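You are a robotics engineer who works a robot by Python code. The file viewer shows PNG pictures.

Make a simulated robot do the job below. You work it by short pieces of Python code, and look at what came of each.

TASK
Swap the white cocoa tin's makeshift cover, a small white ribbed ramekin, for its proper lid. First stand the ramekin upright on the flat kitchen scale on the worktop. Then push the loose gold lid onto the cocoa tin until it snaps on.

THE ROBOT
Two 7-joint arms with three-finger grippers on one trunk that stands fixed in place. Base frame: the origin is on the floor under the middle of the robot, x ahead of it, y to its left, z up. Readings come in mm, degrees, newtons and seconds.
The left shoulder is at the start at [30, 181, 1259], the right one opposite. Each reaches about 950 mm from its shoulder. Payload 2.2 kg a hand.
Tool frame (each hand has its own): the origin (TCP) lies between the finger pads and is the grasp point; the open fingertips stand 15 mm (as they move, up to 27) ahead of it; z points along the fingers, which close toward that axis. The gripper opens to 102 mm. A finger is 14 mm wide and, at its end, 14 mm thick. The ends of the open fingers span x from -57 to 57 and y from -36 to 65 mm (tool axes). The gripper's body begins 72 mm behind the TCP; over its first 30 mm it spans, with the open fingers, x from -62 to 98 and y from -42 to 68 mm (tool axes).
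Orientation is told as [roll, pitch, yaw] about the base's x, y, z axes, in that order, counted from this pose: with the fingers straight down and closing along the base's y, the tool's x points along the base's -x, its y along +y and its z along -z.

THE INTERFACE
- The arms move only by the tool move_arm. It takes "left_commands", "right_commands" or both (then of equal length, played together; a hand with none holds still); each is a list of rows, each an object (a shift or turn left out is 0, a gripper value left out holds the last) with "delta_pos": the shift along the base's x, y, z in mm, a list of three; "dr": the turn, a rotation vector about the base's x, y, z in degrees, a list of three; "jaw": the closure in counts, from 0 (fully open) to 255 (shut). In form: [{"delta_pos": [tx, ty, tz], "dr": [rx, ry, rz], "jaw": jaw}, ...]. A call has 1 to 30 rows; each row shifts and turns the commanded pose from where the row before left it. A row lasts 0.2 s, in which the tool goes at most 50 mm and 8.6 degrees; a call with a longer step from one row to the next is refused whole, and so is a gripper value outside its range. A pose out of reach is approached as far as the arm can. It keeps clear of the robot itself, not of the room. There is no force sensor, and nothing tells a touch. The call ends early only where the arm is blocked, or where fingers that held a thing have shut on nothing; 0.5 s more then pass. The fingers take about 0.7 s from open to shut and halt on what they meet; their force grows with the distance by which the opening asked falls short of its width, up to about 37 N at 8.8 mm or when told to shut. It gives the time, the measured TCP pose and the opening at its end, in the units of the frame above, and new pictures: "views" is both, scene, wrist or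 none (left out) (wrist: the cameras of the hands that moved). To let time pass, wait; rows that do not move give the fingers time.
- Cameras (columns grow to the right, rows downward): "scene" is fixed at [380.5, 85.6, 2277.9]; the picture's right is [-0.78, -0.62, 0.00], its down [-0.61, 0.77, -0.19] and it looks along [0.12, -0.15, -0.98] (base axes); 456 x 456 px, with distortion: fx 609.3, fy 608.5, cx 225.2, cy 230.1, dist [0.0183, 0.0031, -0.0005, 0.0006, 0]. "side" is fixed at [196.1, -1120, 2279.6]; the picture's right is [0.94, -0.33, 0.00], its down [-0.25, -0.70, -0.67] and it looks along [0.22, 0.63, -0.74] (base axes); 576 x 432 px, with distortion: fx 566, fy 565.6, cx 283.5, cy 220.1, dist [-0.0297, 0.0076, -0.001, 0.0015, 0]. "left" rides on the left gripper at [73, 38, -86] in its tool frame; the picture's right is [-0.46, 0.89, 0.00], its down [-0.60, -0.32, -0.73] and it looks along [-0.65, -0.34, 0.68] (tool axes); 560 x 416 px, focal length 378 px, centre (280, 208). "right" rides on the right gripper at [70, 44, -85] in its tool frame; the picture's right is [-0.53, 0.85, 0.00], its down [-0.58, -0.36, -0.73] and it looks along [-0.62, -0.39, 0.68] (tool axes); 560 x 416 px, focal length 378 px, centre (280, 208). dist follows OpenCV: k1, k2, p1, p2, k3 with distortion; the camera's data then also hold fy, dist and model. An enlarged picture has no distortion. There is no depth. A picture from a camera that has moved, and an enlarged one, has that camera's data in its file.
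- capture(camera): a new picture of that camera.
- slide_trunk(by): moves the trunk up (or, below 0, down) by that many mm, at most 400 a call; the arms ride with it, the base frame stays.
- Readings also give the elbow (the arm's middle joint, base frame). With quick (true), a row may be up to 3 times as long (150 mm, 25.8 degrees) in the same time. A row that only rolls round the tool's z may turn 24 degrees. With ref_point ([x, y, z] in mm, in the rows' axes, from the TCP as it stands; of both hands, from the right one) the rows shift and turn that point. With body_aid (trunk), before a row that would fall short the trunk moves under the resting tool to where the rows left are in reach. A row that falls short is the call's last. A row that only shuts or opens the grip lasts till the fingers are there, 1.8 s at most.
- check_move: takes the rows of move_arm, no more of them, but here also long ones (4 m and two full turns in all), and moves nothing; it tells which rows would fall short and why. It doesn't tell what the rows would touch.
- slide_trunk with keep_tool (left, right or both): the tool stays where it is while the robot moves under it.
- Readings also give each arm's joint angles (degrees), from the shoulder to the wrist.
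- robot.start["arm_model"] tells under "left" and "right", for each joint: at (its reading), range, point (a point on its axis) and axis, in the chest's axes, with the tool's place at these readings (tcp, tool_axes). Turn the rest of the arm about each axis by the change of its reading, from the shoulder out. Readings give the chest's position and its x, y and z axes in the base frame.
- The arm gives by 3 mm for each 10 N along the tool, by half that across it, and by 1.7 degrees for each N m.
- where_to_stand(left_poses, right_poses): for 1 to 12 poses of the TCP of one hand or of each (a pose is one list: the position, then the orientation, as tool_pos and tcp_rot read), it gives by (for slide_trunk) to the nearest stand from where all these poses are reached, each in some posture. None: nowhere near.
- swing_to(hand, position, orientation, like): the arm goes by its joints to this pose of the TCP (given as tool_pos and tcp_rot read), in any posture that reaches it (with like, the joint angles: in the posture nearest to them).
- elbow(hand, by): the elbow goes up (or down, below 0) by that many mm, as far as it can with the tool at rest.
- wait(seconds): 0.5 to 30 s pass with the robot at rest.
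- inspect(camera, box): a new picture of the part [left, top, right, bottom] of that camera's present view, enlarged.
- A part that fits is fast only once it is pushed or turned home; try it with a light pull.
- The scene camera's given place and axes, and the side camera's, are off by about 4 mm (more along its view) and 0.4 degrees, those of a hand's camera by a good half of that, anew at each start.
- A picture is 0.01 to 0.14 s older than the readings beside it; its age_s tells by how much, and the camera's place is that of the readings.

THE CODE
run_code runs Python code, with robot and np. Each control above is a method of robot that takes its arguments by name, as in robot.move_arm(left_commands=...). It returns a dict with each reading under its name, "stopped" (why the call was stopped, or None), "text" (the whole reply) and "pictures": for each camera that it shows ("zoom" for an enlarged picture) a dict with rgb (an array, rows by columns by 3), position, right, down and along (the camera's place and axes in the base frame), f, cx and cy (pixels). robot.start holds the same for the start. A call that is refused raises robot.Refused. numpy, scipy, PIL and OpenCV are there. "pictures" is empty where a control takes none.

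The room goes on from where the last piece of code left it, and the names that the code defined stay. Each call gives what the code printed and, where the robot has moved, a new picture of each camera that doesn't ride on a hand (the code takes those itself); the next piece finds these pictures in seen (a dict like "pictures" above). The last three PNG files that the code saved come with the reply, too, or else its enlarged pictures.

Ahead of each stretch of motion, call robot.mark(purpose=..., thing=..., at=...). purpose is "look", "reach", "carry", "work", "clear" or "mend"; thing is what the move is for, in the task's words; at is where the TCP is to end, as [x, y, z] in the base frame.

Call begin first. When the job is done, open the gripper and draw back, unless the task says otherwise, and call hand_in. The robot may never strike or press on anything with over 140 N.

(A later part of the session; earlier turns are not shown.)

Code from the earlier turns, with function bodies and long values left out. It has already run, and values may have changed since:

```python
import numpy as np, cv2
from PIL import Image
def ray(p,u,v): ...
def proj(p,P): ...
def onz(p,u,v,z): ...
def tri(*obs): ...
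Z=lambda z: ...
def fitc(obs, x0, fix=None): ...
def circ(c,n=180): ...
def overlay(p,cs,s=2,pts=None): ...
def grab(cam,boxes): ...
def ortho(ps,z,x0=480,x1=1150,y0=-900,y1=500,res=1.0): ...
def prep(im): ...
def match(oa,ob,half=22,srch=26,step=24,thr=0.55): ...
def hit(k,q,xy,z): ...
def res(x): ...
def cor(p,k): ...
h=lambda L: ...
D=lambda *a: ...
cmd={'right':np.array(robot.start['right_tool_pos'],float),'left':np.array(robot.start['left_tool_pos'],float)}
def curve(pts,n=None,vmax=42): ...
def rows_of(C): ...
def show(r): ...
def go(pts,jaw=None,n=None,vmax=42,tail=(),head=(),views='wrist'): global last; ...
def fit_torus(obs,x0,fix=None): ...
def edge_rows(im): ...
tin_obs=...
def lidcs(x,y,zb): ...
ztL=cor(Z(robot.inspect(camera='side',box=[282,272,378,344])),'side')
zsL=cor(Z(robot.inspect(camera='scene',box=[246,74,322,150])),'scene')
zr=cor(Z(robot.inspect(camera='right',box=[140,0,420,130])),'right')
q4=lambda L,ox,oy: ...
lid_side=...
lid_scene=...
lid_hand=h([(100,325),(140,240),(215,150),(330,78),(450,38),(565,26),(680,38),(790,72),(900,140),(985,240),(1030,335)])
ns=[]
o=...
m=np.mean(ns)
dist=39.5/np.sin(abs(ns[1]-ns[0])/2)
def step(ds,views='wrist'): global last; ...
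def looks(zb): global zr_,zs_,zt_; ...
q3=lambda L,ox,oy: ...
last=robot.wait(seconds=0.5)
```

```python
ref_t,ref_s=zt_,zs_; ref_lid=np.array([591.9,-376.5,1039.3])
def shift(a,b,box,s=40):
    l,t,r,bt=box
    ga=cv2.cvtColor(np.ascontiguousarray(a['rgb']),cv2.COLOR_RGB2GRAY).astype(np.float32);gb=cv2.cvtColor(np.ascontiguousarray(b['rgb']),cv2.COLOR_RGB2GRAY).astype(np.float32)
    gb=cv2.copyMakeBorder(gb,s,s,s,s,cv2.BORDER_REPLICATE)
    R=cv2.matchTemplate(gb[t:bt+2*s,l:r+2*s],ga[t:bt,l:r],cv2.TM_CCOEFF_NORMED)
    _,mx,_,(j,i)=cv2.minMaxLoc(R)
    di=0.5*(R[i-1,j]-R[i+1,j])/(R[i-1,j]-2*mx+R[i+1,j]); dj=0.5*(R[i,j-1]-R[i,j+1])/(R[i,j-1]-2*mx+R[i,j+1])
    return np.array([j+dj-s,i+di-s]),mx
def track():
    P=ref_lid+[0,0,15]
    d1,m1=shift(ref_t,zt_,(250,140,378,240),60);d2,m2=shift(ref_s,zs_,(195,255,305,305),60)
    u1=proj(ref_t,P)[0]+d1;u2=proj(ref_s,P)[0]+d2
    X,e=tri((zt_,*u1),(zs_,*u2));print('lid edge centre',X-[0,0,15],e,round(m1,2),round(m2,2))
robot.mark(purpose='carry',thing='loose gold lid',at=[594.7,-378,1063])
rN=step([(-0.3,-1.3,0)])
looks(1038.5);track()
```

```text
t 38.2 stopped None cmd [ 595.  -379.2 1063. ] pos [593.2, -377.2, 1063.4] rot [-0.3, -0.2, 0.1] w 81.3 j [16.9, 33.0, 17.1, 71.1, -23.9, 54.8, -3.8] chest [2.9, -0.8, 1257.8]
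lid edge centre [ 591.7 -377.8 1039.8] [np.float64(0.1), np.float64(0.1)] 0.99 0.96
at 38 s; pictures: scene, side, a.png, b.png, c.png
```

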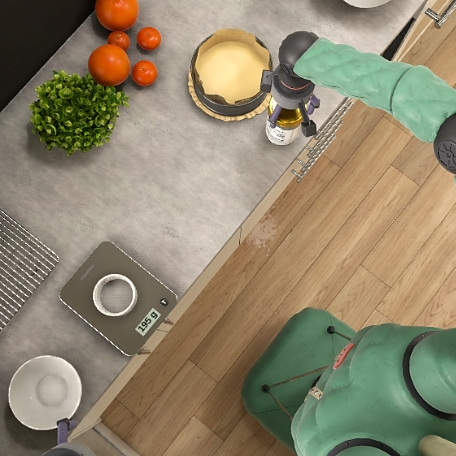

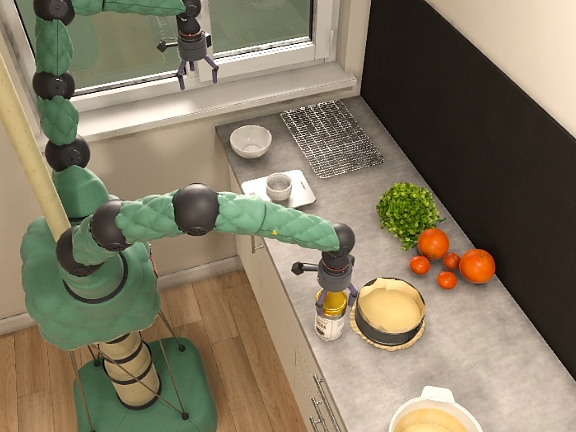

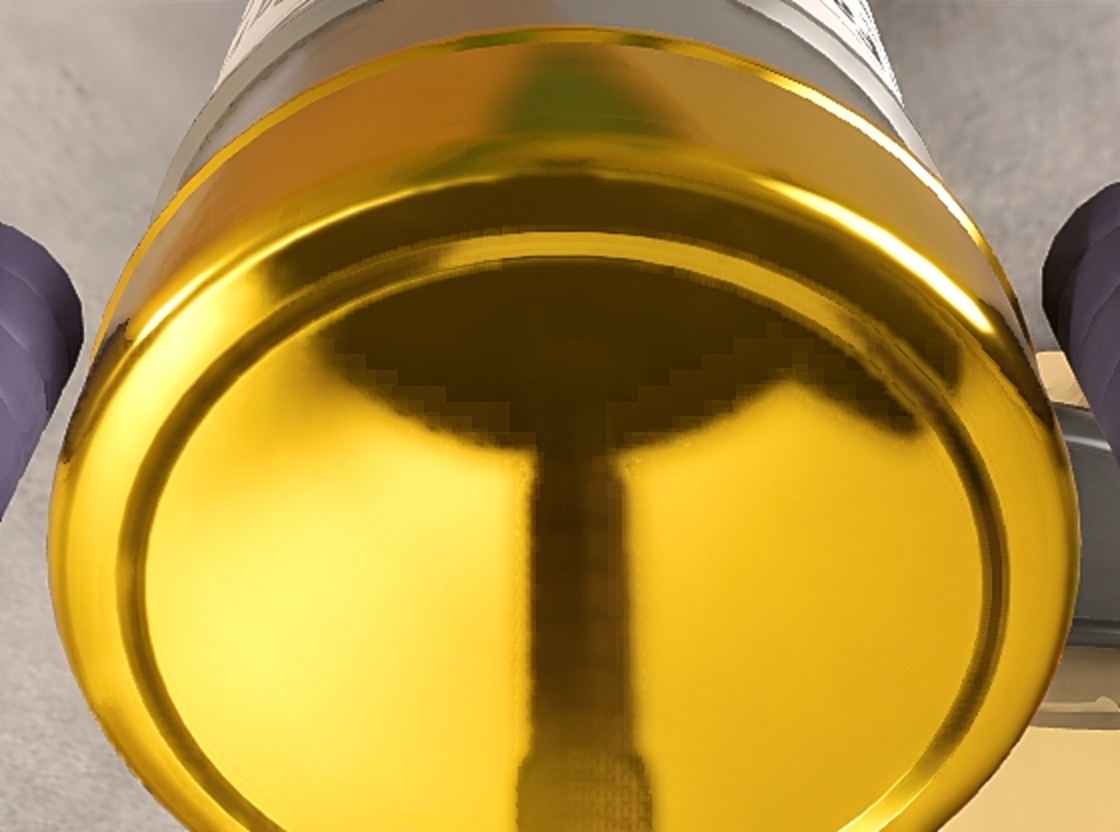

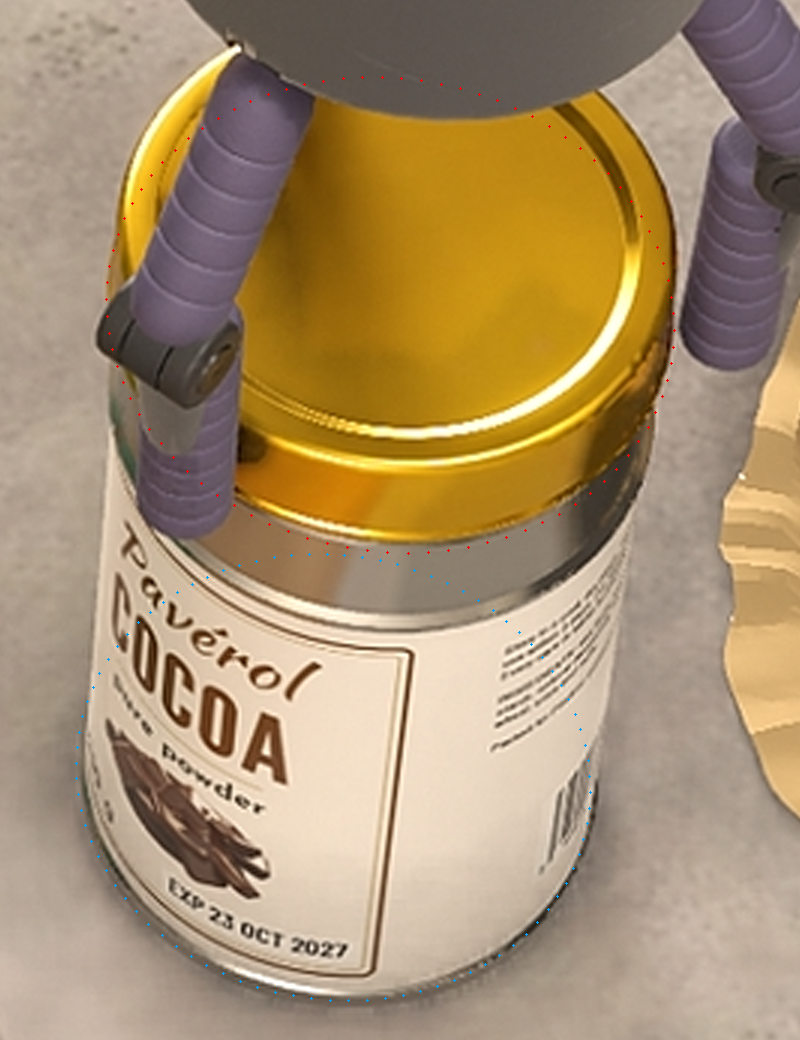

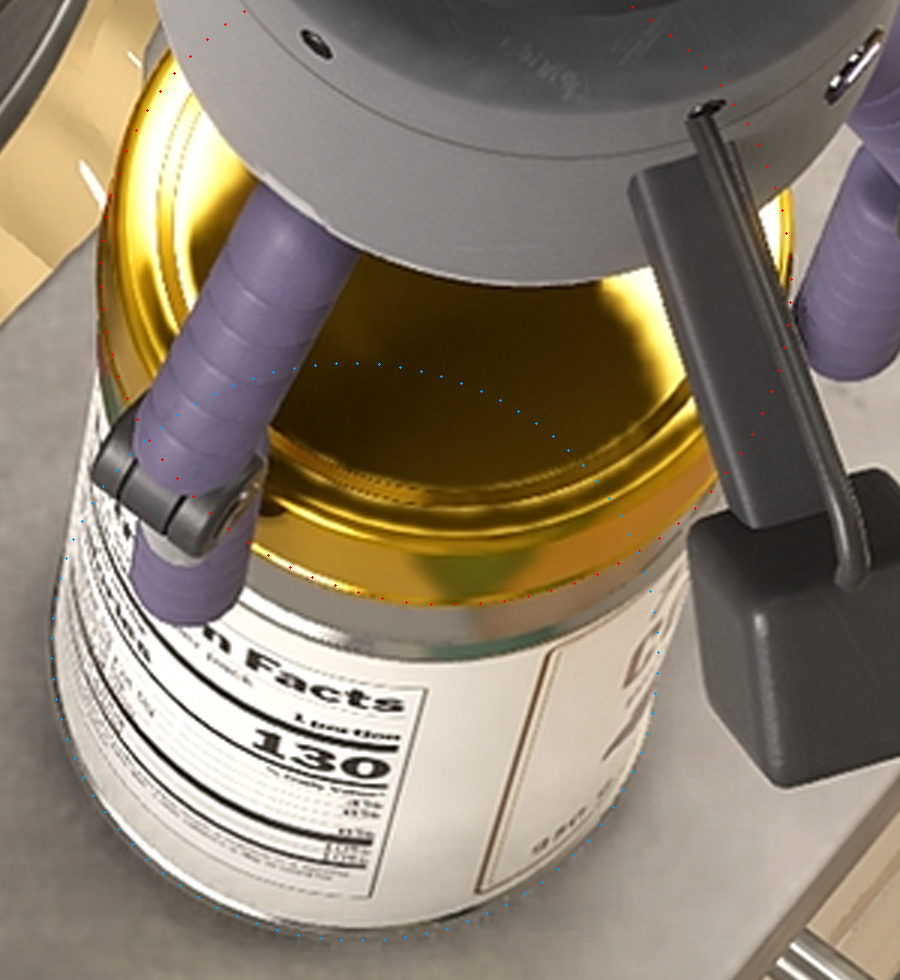

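```python
robot.mark(purpose='work',thing='gold lid onto the cocoa tin',at=[594,-378,1046])
rO=step([(-0.1,-0.6,-1),(0,0,-2),(0,0,-3),(0,0,-3),(0,0,-3),(0,0,-3),(0,0,-2)])
looks(1022);track()
```

```text
t 39.8 stopped None cmd [ 594.9 -379.8 1046. ] pos [594.2, -378.8, 1047.0] rot [-0.3, -0.2, 0.0] w 81.3 j [17.5, 34.4, 17.6, 70.5, -24.2, 53.4, -3.8] chest [2.9, -0.8, 1257.9]
lid edge centre [ 592.6 -379.4 1023.9] [np.float64(0.2), np.float64(0.2)] 0.95 0.95
at 40 s; pictures: scene, side, a.png, b.png, c.png
```

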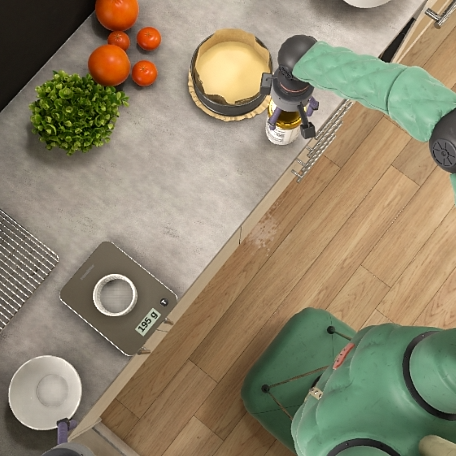

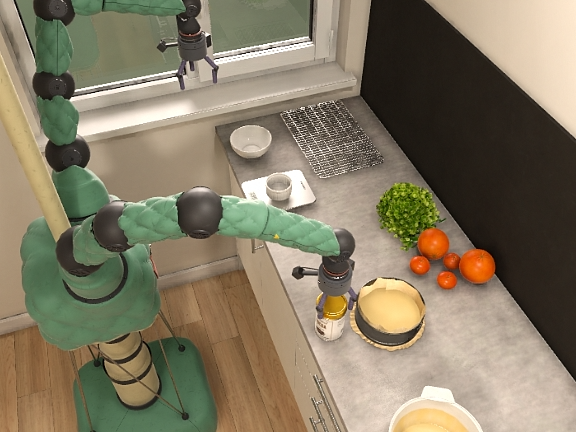

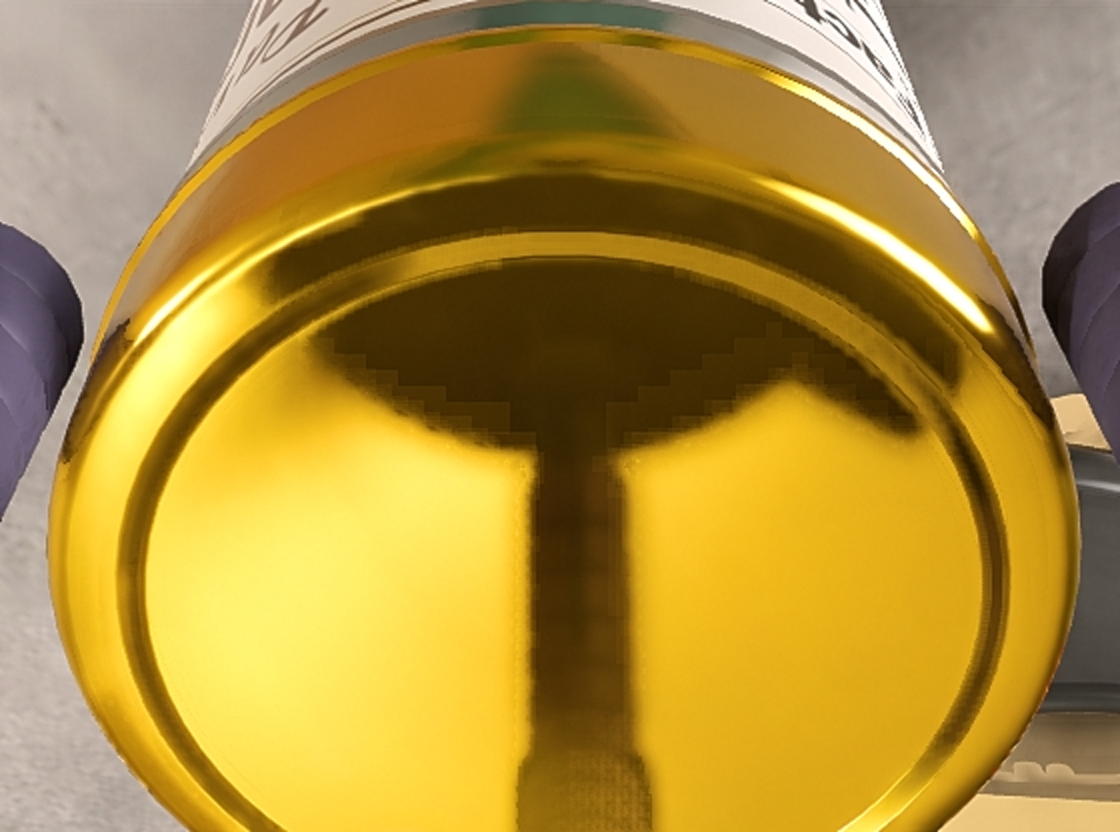

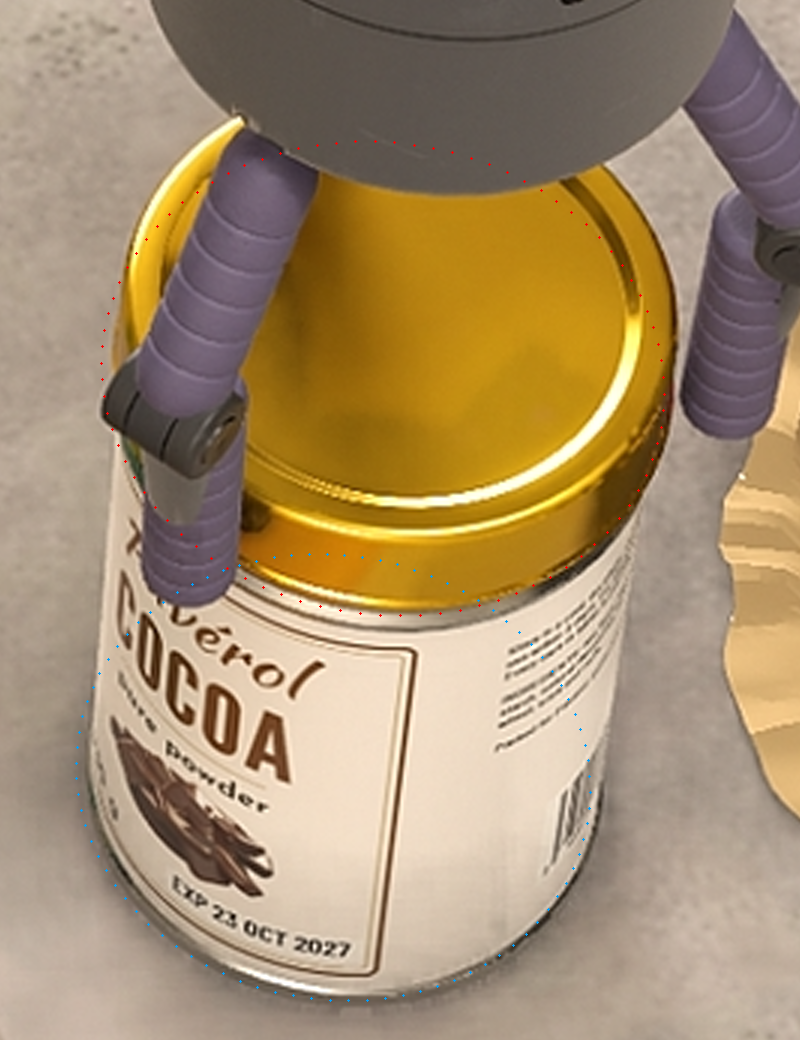

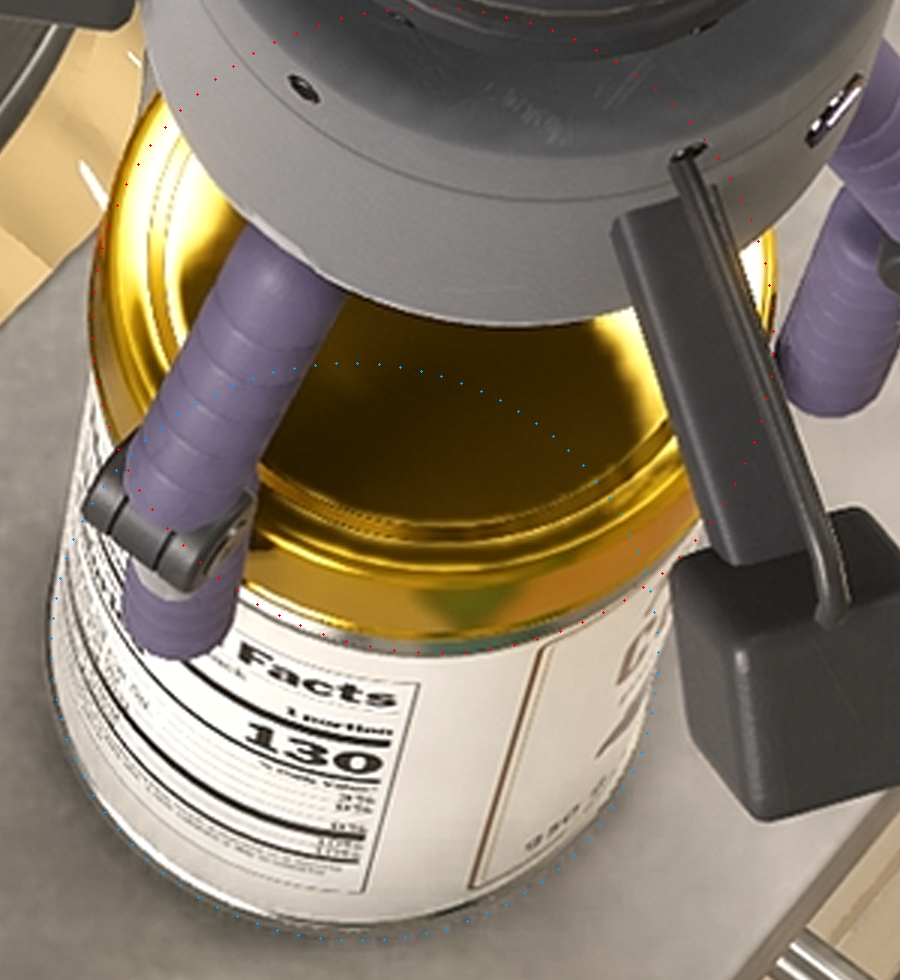

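```python
ztO,zsO,zrO=zt_,zs_,zr_
robot.mark(purpose='work',thing='gold lid onto the cocoa tin',at=[594,-378.5,1044])
rP=step([(0,0,-3),(0,0,-3),(0,0,-3),(0,0,-3),{},{}])
looks(1020);track()
def tinshift(a,b):
    print('tin label px side',shift(a[0],b[0],(205,300,275,395))[0].round(2),'lid px side',shift(a[0],b[0],(255,235,375,275))[0].round(2),'| hand cam label',shift(a[2],b[2],(400,2,440,20),15)[0].round(2),'lid',shift(a[2],b[2],(150,60,420,160),30)[0].round(2))
sO=(ztO,zsO,zrO); sP=(zt_,zs_,zr_); tinshift(sO,sP)
```

```text
t 41.0 stopped None cmd [ 594.9 -379.8 1034. ] pos [595.2, -377.5, 1046.2] rot [-0.2, -0.2, 0.0] w 81.3 j [17.7, 35.2, 17.5, 69.8, -24.1, 53.5, -3.9] chest [0.6, 2.3, 1257.5]
lid edge centre [ 592.8 -379.7 1022.7] [np.float64(0.2), np.float64(0.2)] 0.95 0.94
tin label px side [1.07 0.16] lid px side [0.09 2.04] | hand cam label [1.48 4.59] lid [-0.54  0.98]
at 41 s; pictures: scene, side, a.png, b.png, c.png
```

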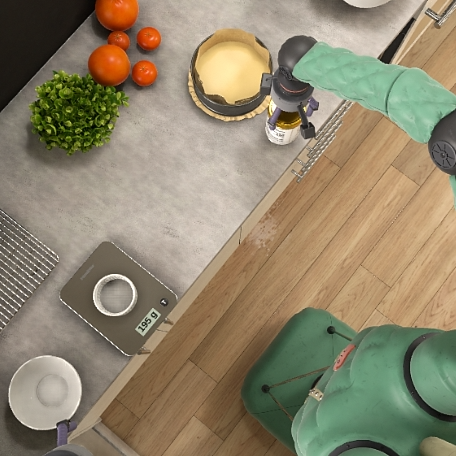

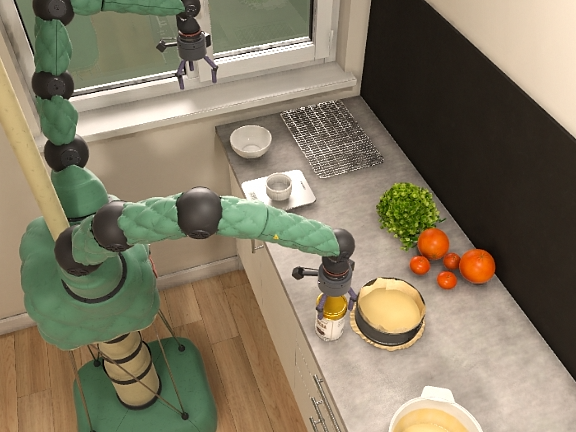

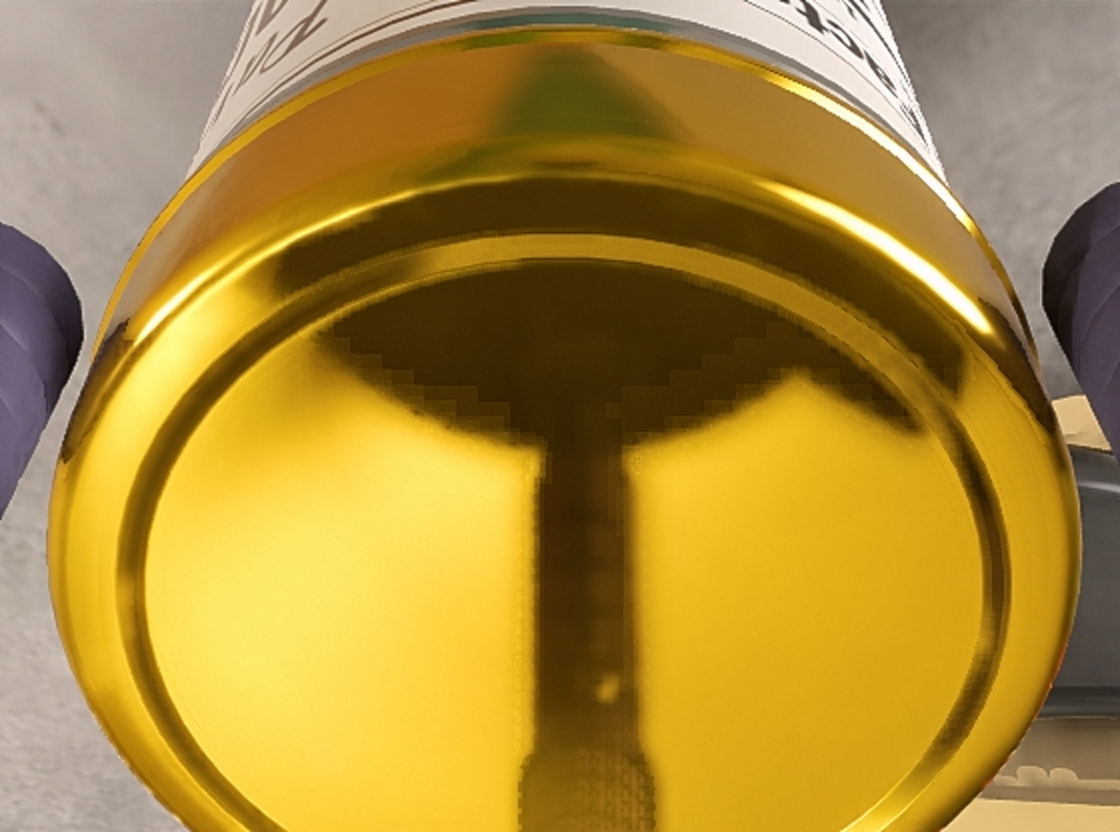

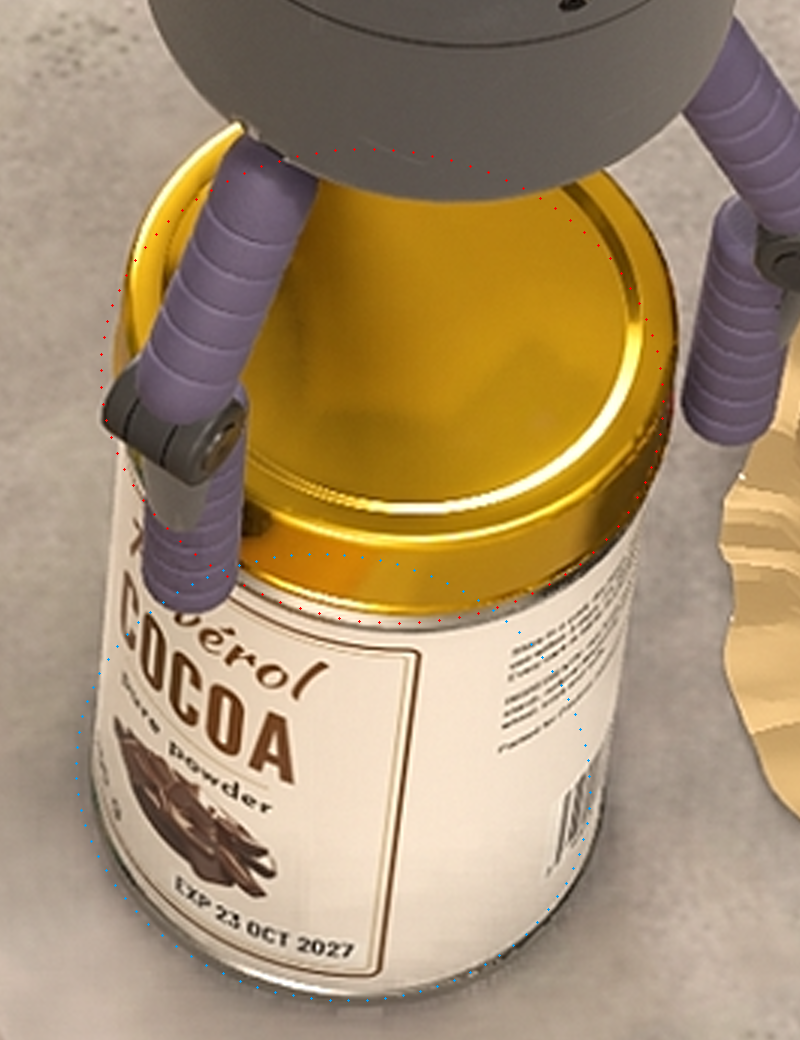

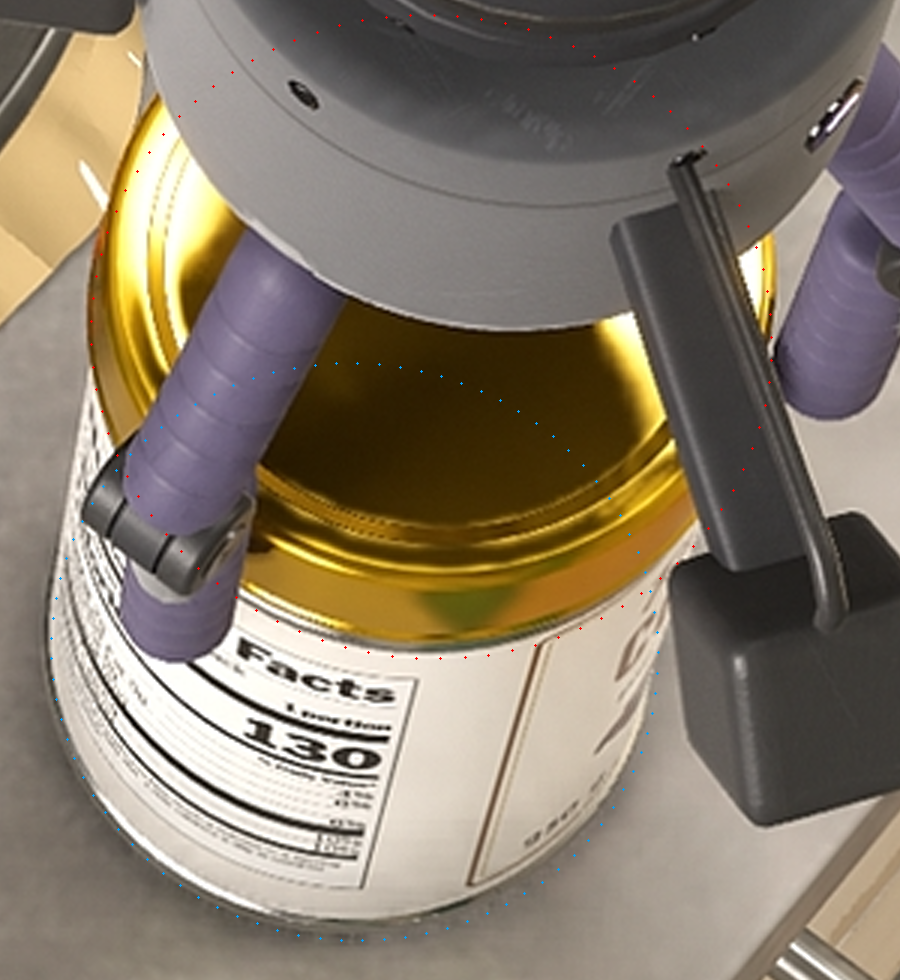

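```python
robot.mark(purpose='work',thing='gold lid on the cocoa tin (light pull)',at=[594.5,-378.5,1051])
rQ=step([(0,0,4),(0,0,5),(0,0,4),(0,0,2),(0,0,1.5),{}])
looks(1027);track()
sQ=(zt_,zs_,zr_); tinshift(sP,sQ)
```

```text
t 42.4 stopped None cmd [ 594.9 -379.8 1050.5] pos [595.4, -377.7, 1049.4] rot [-0.1, 0.0, 0.1] w 81.3 j [17.5, 34.2, 17.6, 70.6, -24.2, 53.6, -3.8] chest [3.6, 0.3, 1257.6]
lid edge centre [ 592.6 -379.7 1025.7] [np.float64(0.2), np.float64(0.2)] 0.94 0.95
tin label px side [-0.24 -3.3 ] lid px side [ 0.3  -3.81] | hand cam label [ 0.11 -0.11] lid [-0.12 -0.05]
at 42 s; pictures: scene, side, a.png, b.png, c.png
```

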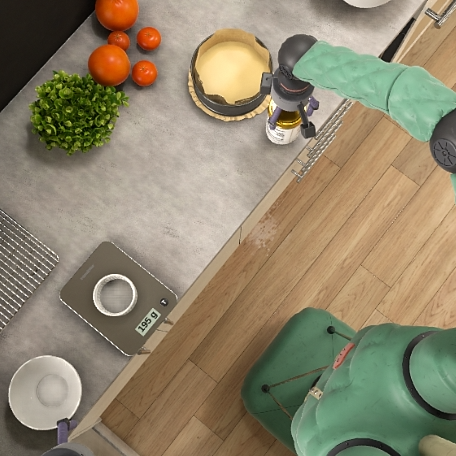

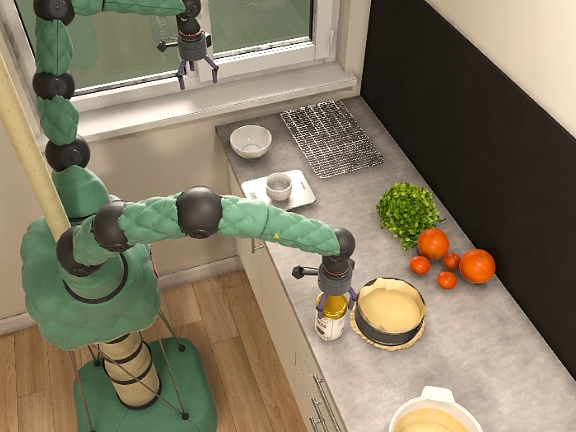

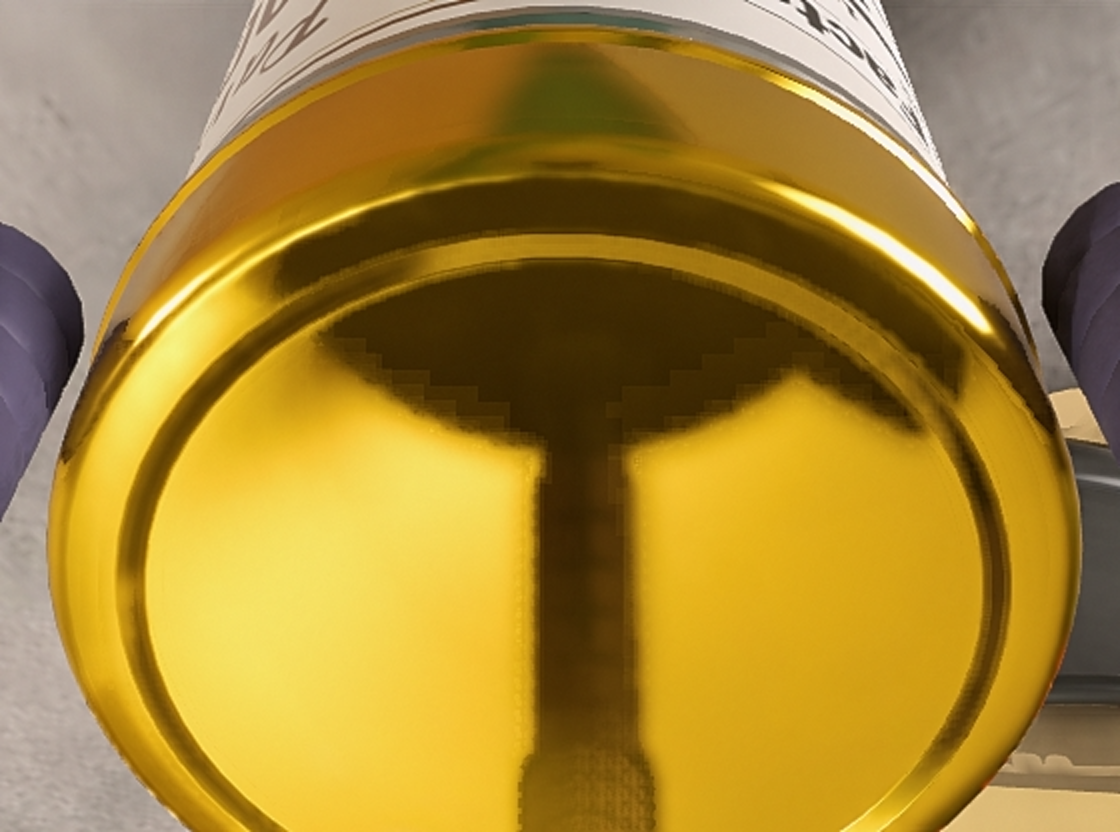

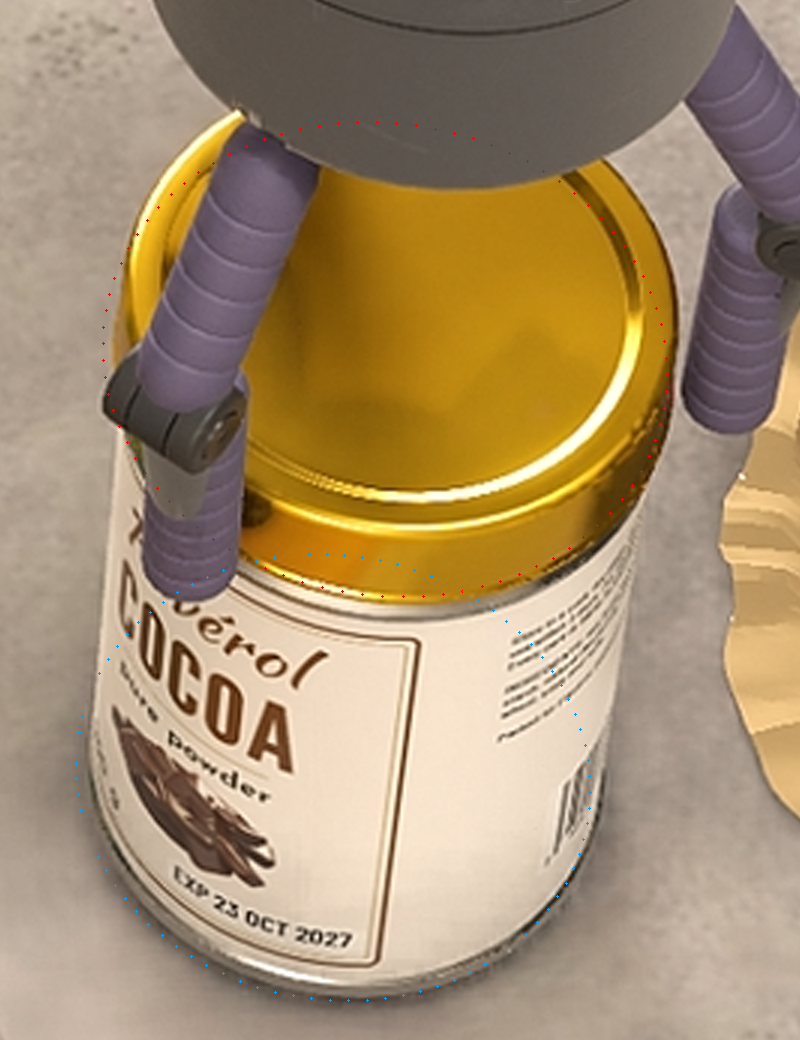

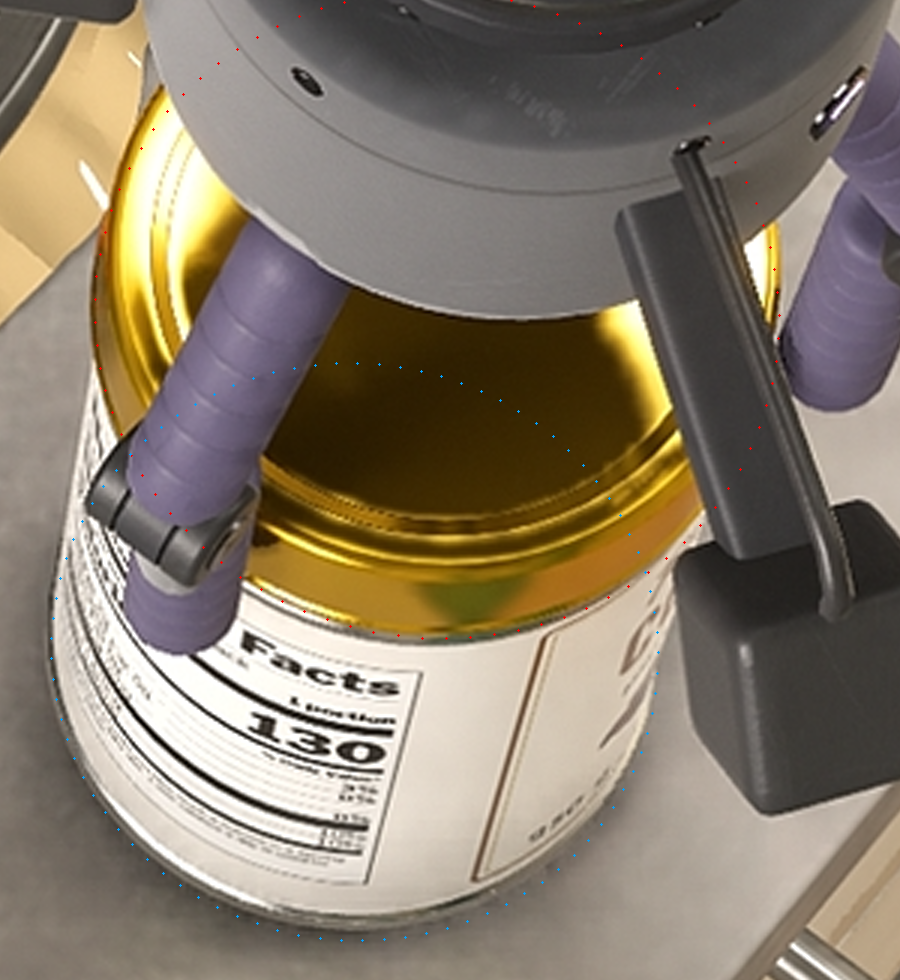

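```python
robot.mark(purpose='work',thing='gold lid on the cocoa tin',at=[595,-378,1046])
rR=step([(0,0,-2),(0,0,-2.5),(0,0,-1.5),{}])
looks(1022);track();tinshift(sP,(zt_,zs_,zr_))
robot.mark(purpose='clear',thing='cocoa tin with its gold lid',at=[520,-378,1170])
rS=step([{'jaw':0}])
if rS['right_width']>97:
    p0=np.array([595,-378,1045.])
    C=curve([p0,p0+[0,0,35],p0+[0,0,90],[520,-378,1170]],n=9)
    rT=step(rows_of(C))
a=Z(robot.inspect(camera='side',box=[282,272,378,344]));b=Z(robot.inspect(camera='scene',box=[246,74,322,150]));c=Z(robot.inspect(camera='left',box=[120,50,310,210]))
Image.fromarray(overlay(cor(a,'side'),[[592.8,-379.7,1022.7,41.1],[591,-378.4,912.5,39.6]])).save('a.png');Image.fromarray(b['rgb']).save('b.png');Image.fromarray(c['rgb']).save('c.png')
```

```text
t 43.3 stopped None cmd [ 594.9 -379.8 1044.5] pos [595.4, -378.1, 1046.9] rot [-0.1, -0.1, 0.0] w 81.3 j [17.6, 34.5, 17.7, 70.4, -24.2, 53.3, -3.8] chest [2.8, 0.2, 1257.3]
lid edge centre [ 592.5 -380.1 1022.8] [np.float64(0.2), np.float64(0.2)] 0.94 0.95
tin label px side [-0.19  0.77] lid px side [-0.41  0.75] | hand cam label [ 0.21 -0.21] lid [-0.02 -0.01]
t 44.1 stopped None cmd [ 594.9 -379.8 1044.5] pos [594.8, -379.5, 1043.7] rot [-0.2, -0.1, 0.0] w 99.8 j [17.6, 34.5, 17.8, 70.5, -24.4, 53.1, -3.6] chest [3.3, -0.2, 1257.2]
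t 46.3 stopped None cmd [ 519.9 -379.8 1169.5] pos [521.1, -378.8, 1168.5] rot [0.0, 0.0, 0.0] w 99.8 j [15.7, 14.7, 17.3, 84.2, -22.4, 60.0, -5.1] chest [2.6, -0.1, 1257.2]
at 46 s; pictures: scene, side, a.png, b.png, c.png
```

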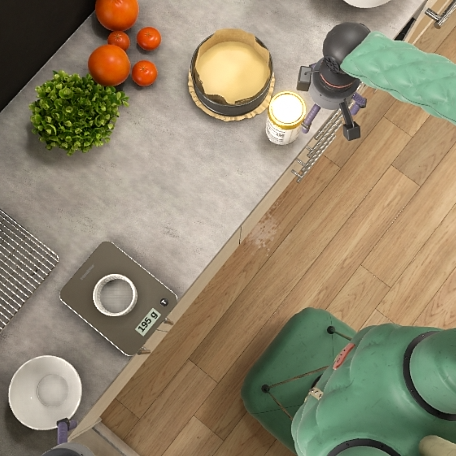

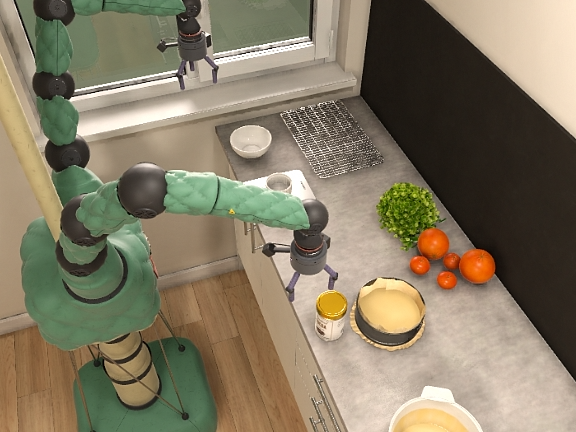

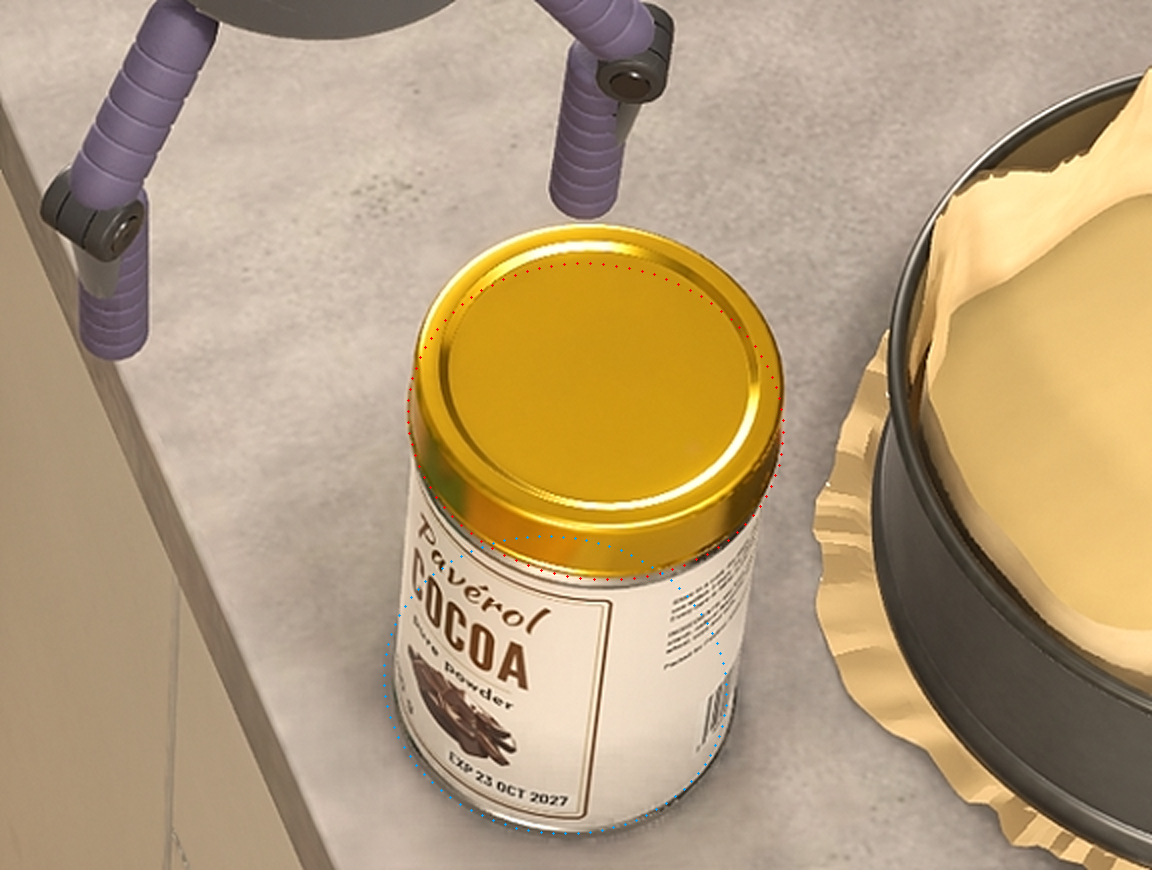

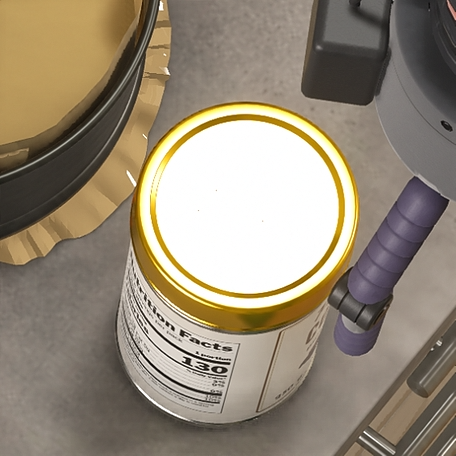

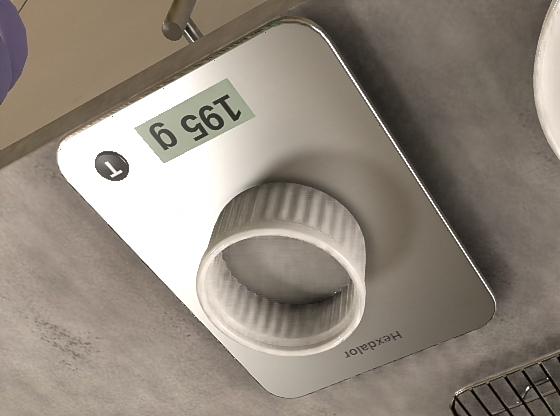

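Request:
hand_in()

```text
Handed in.
```

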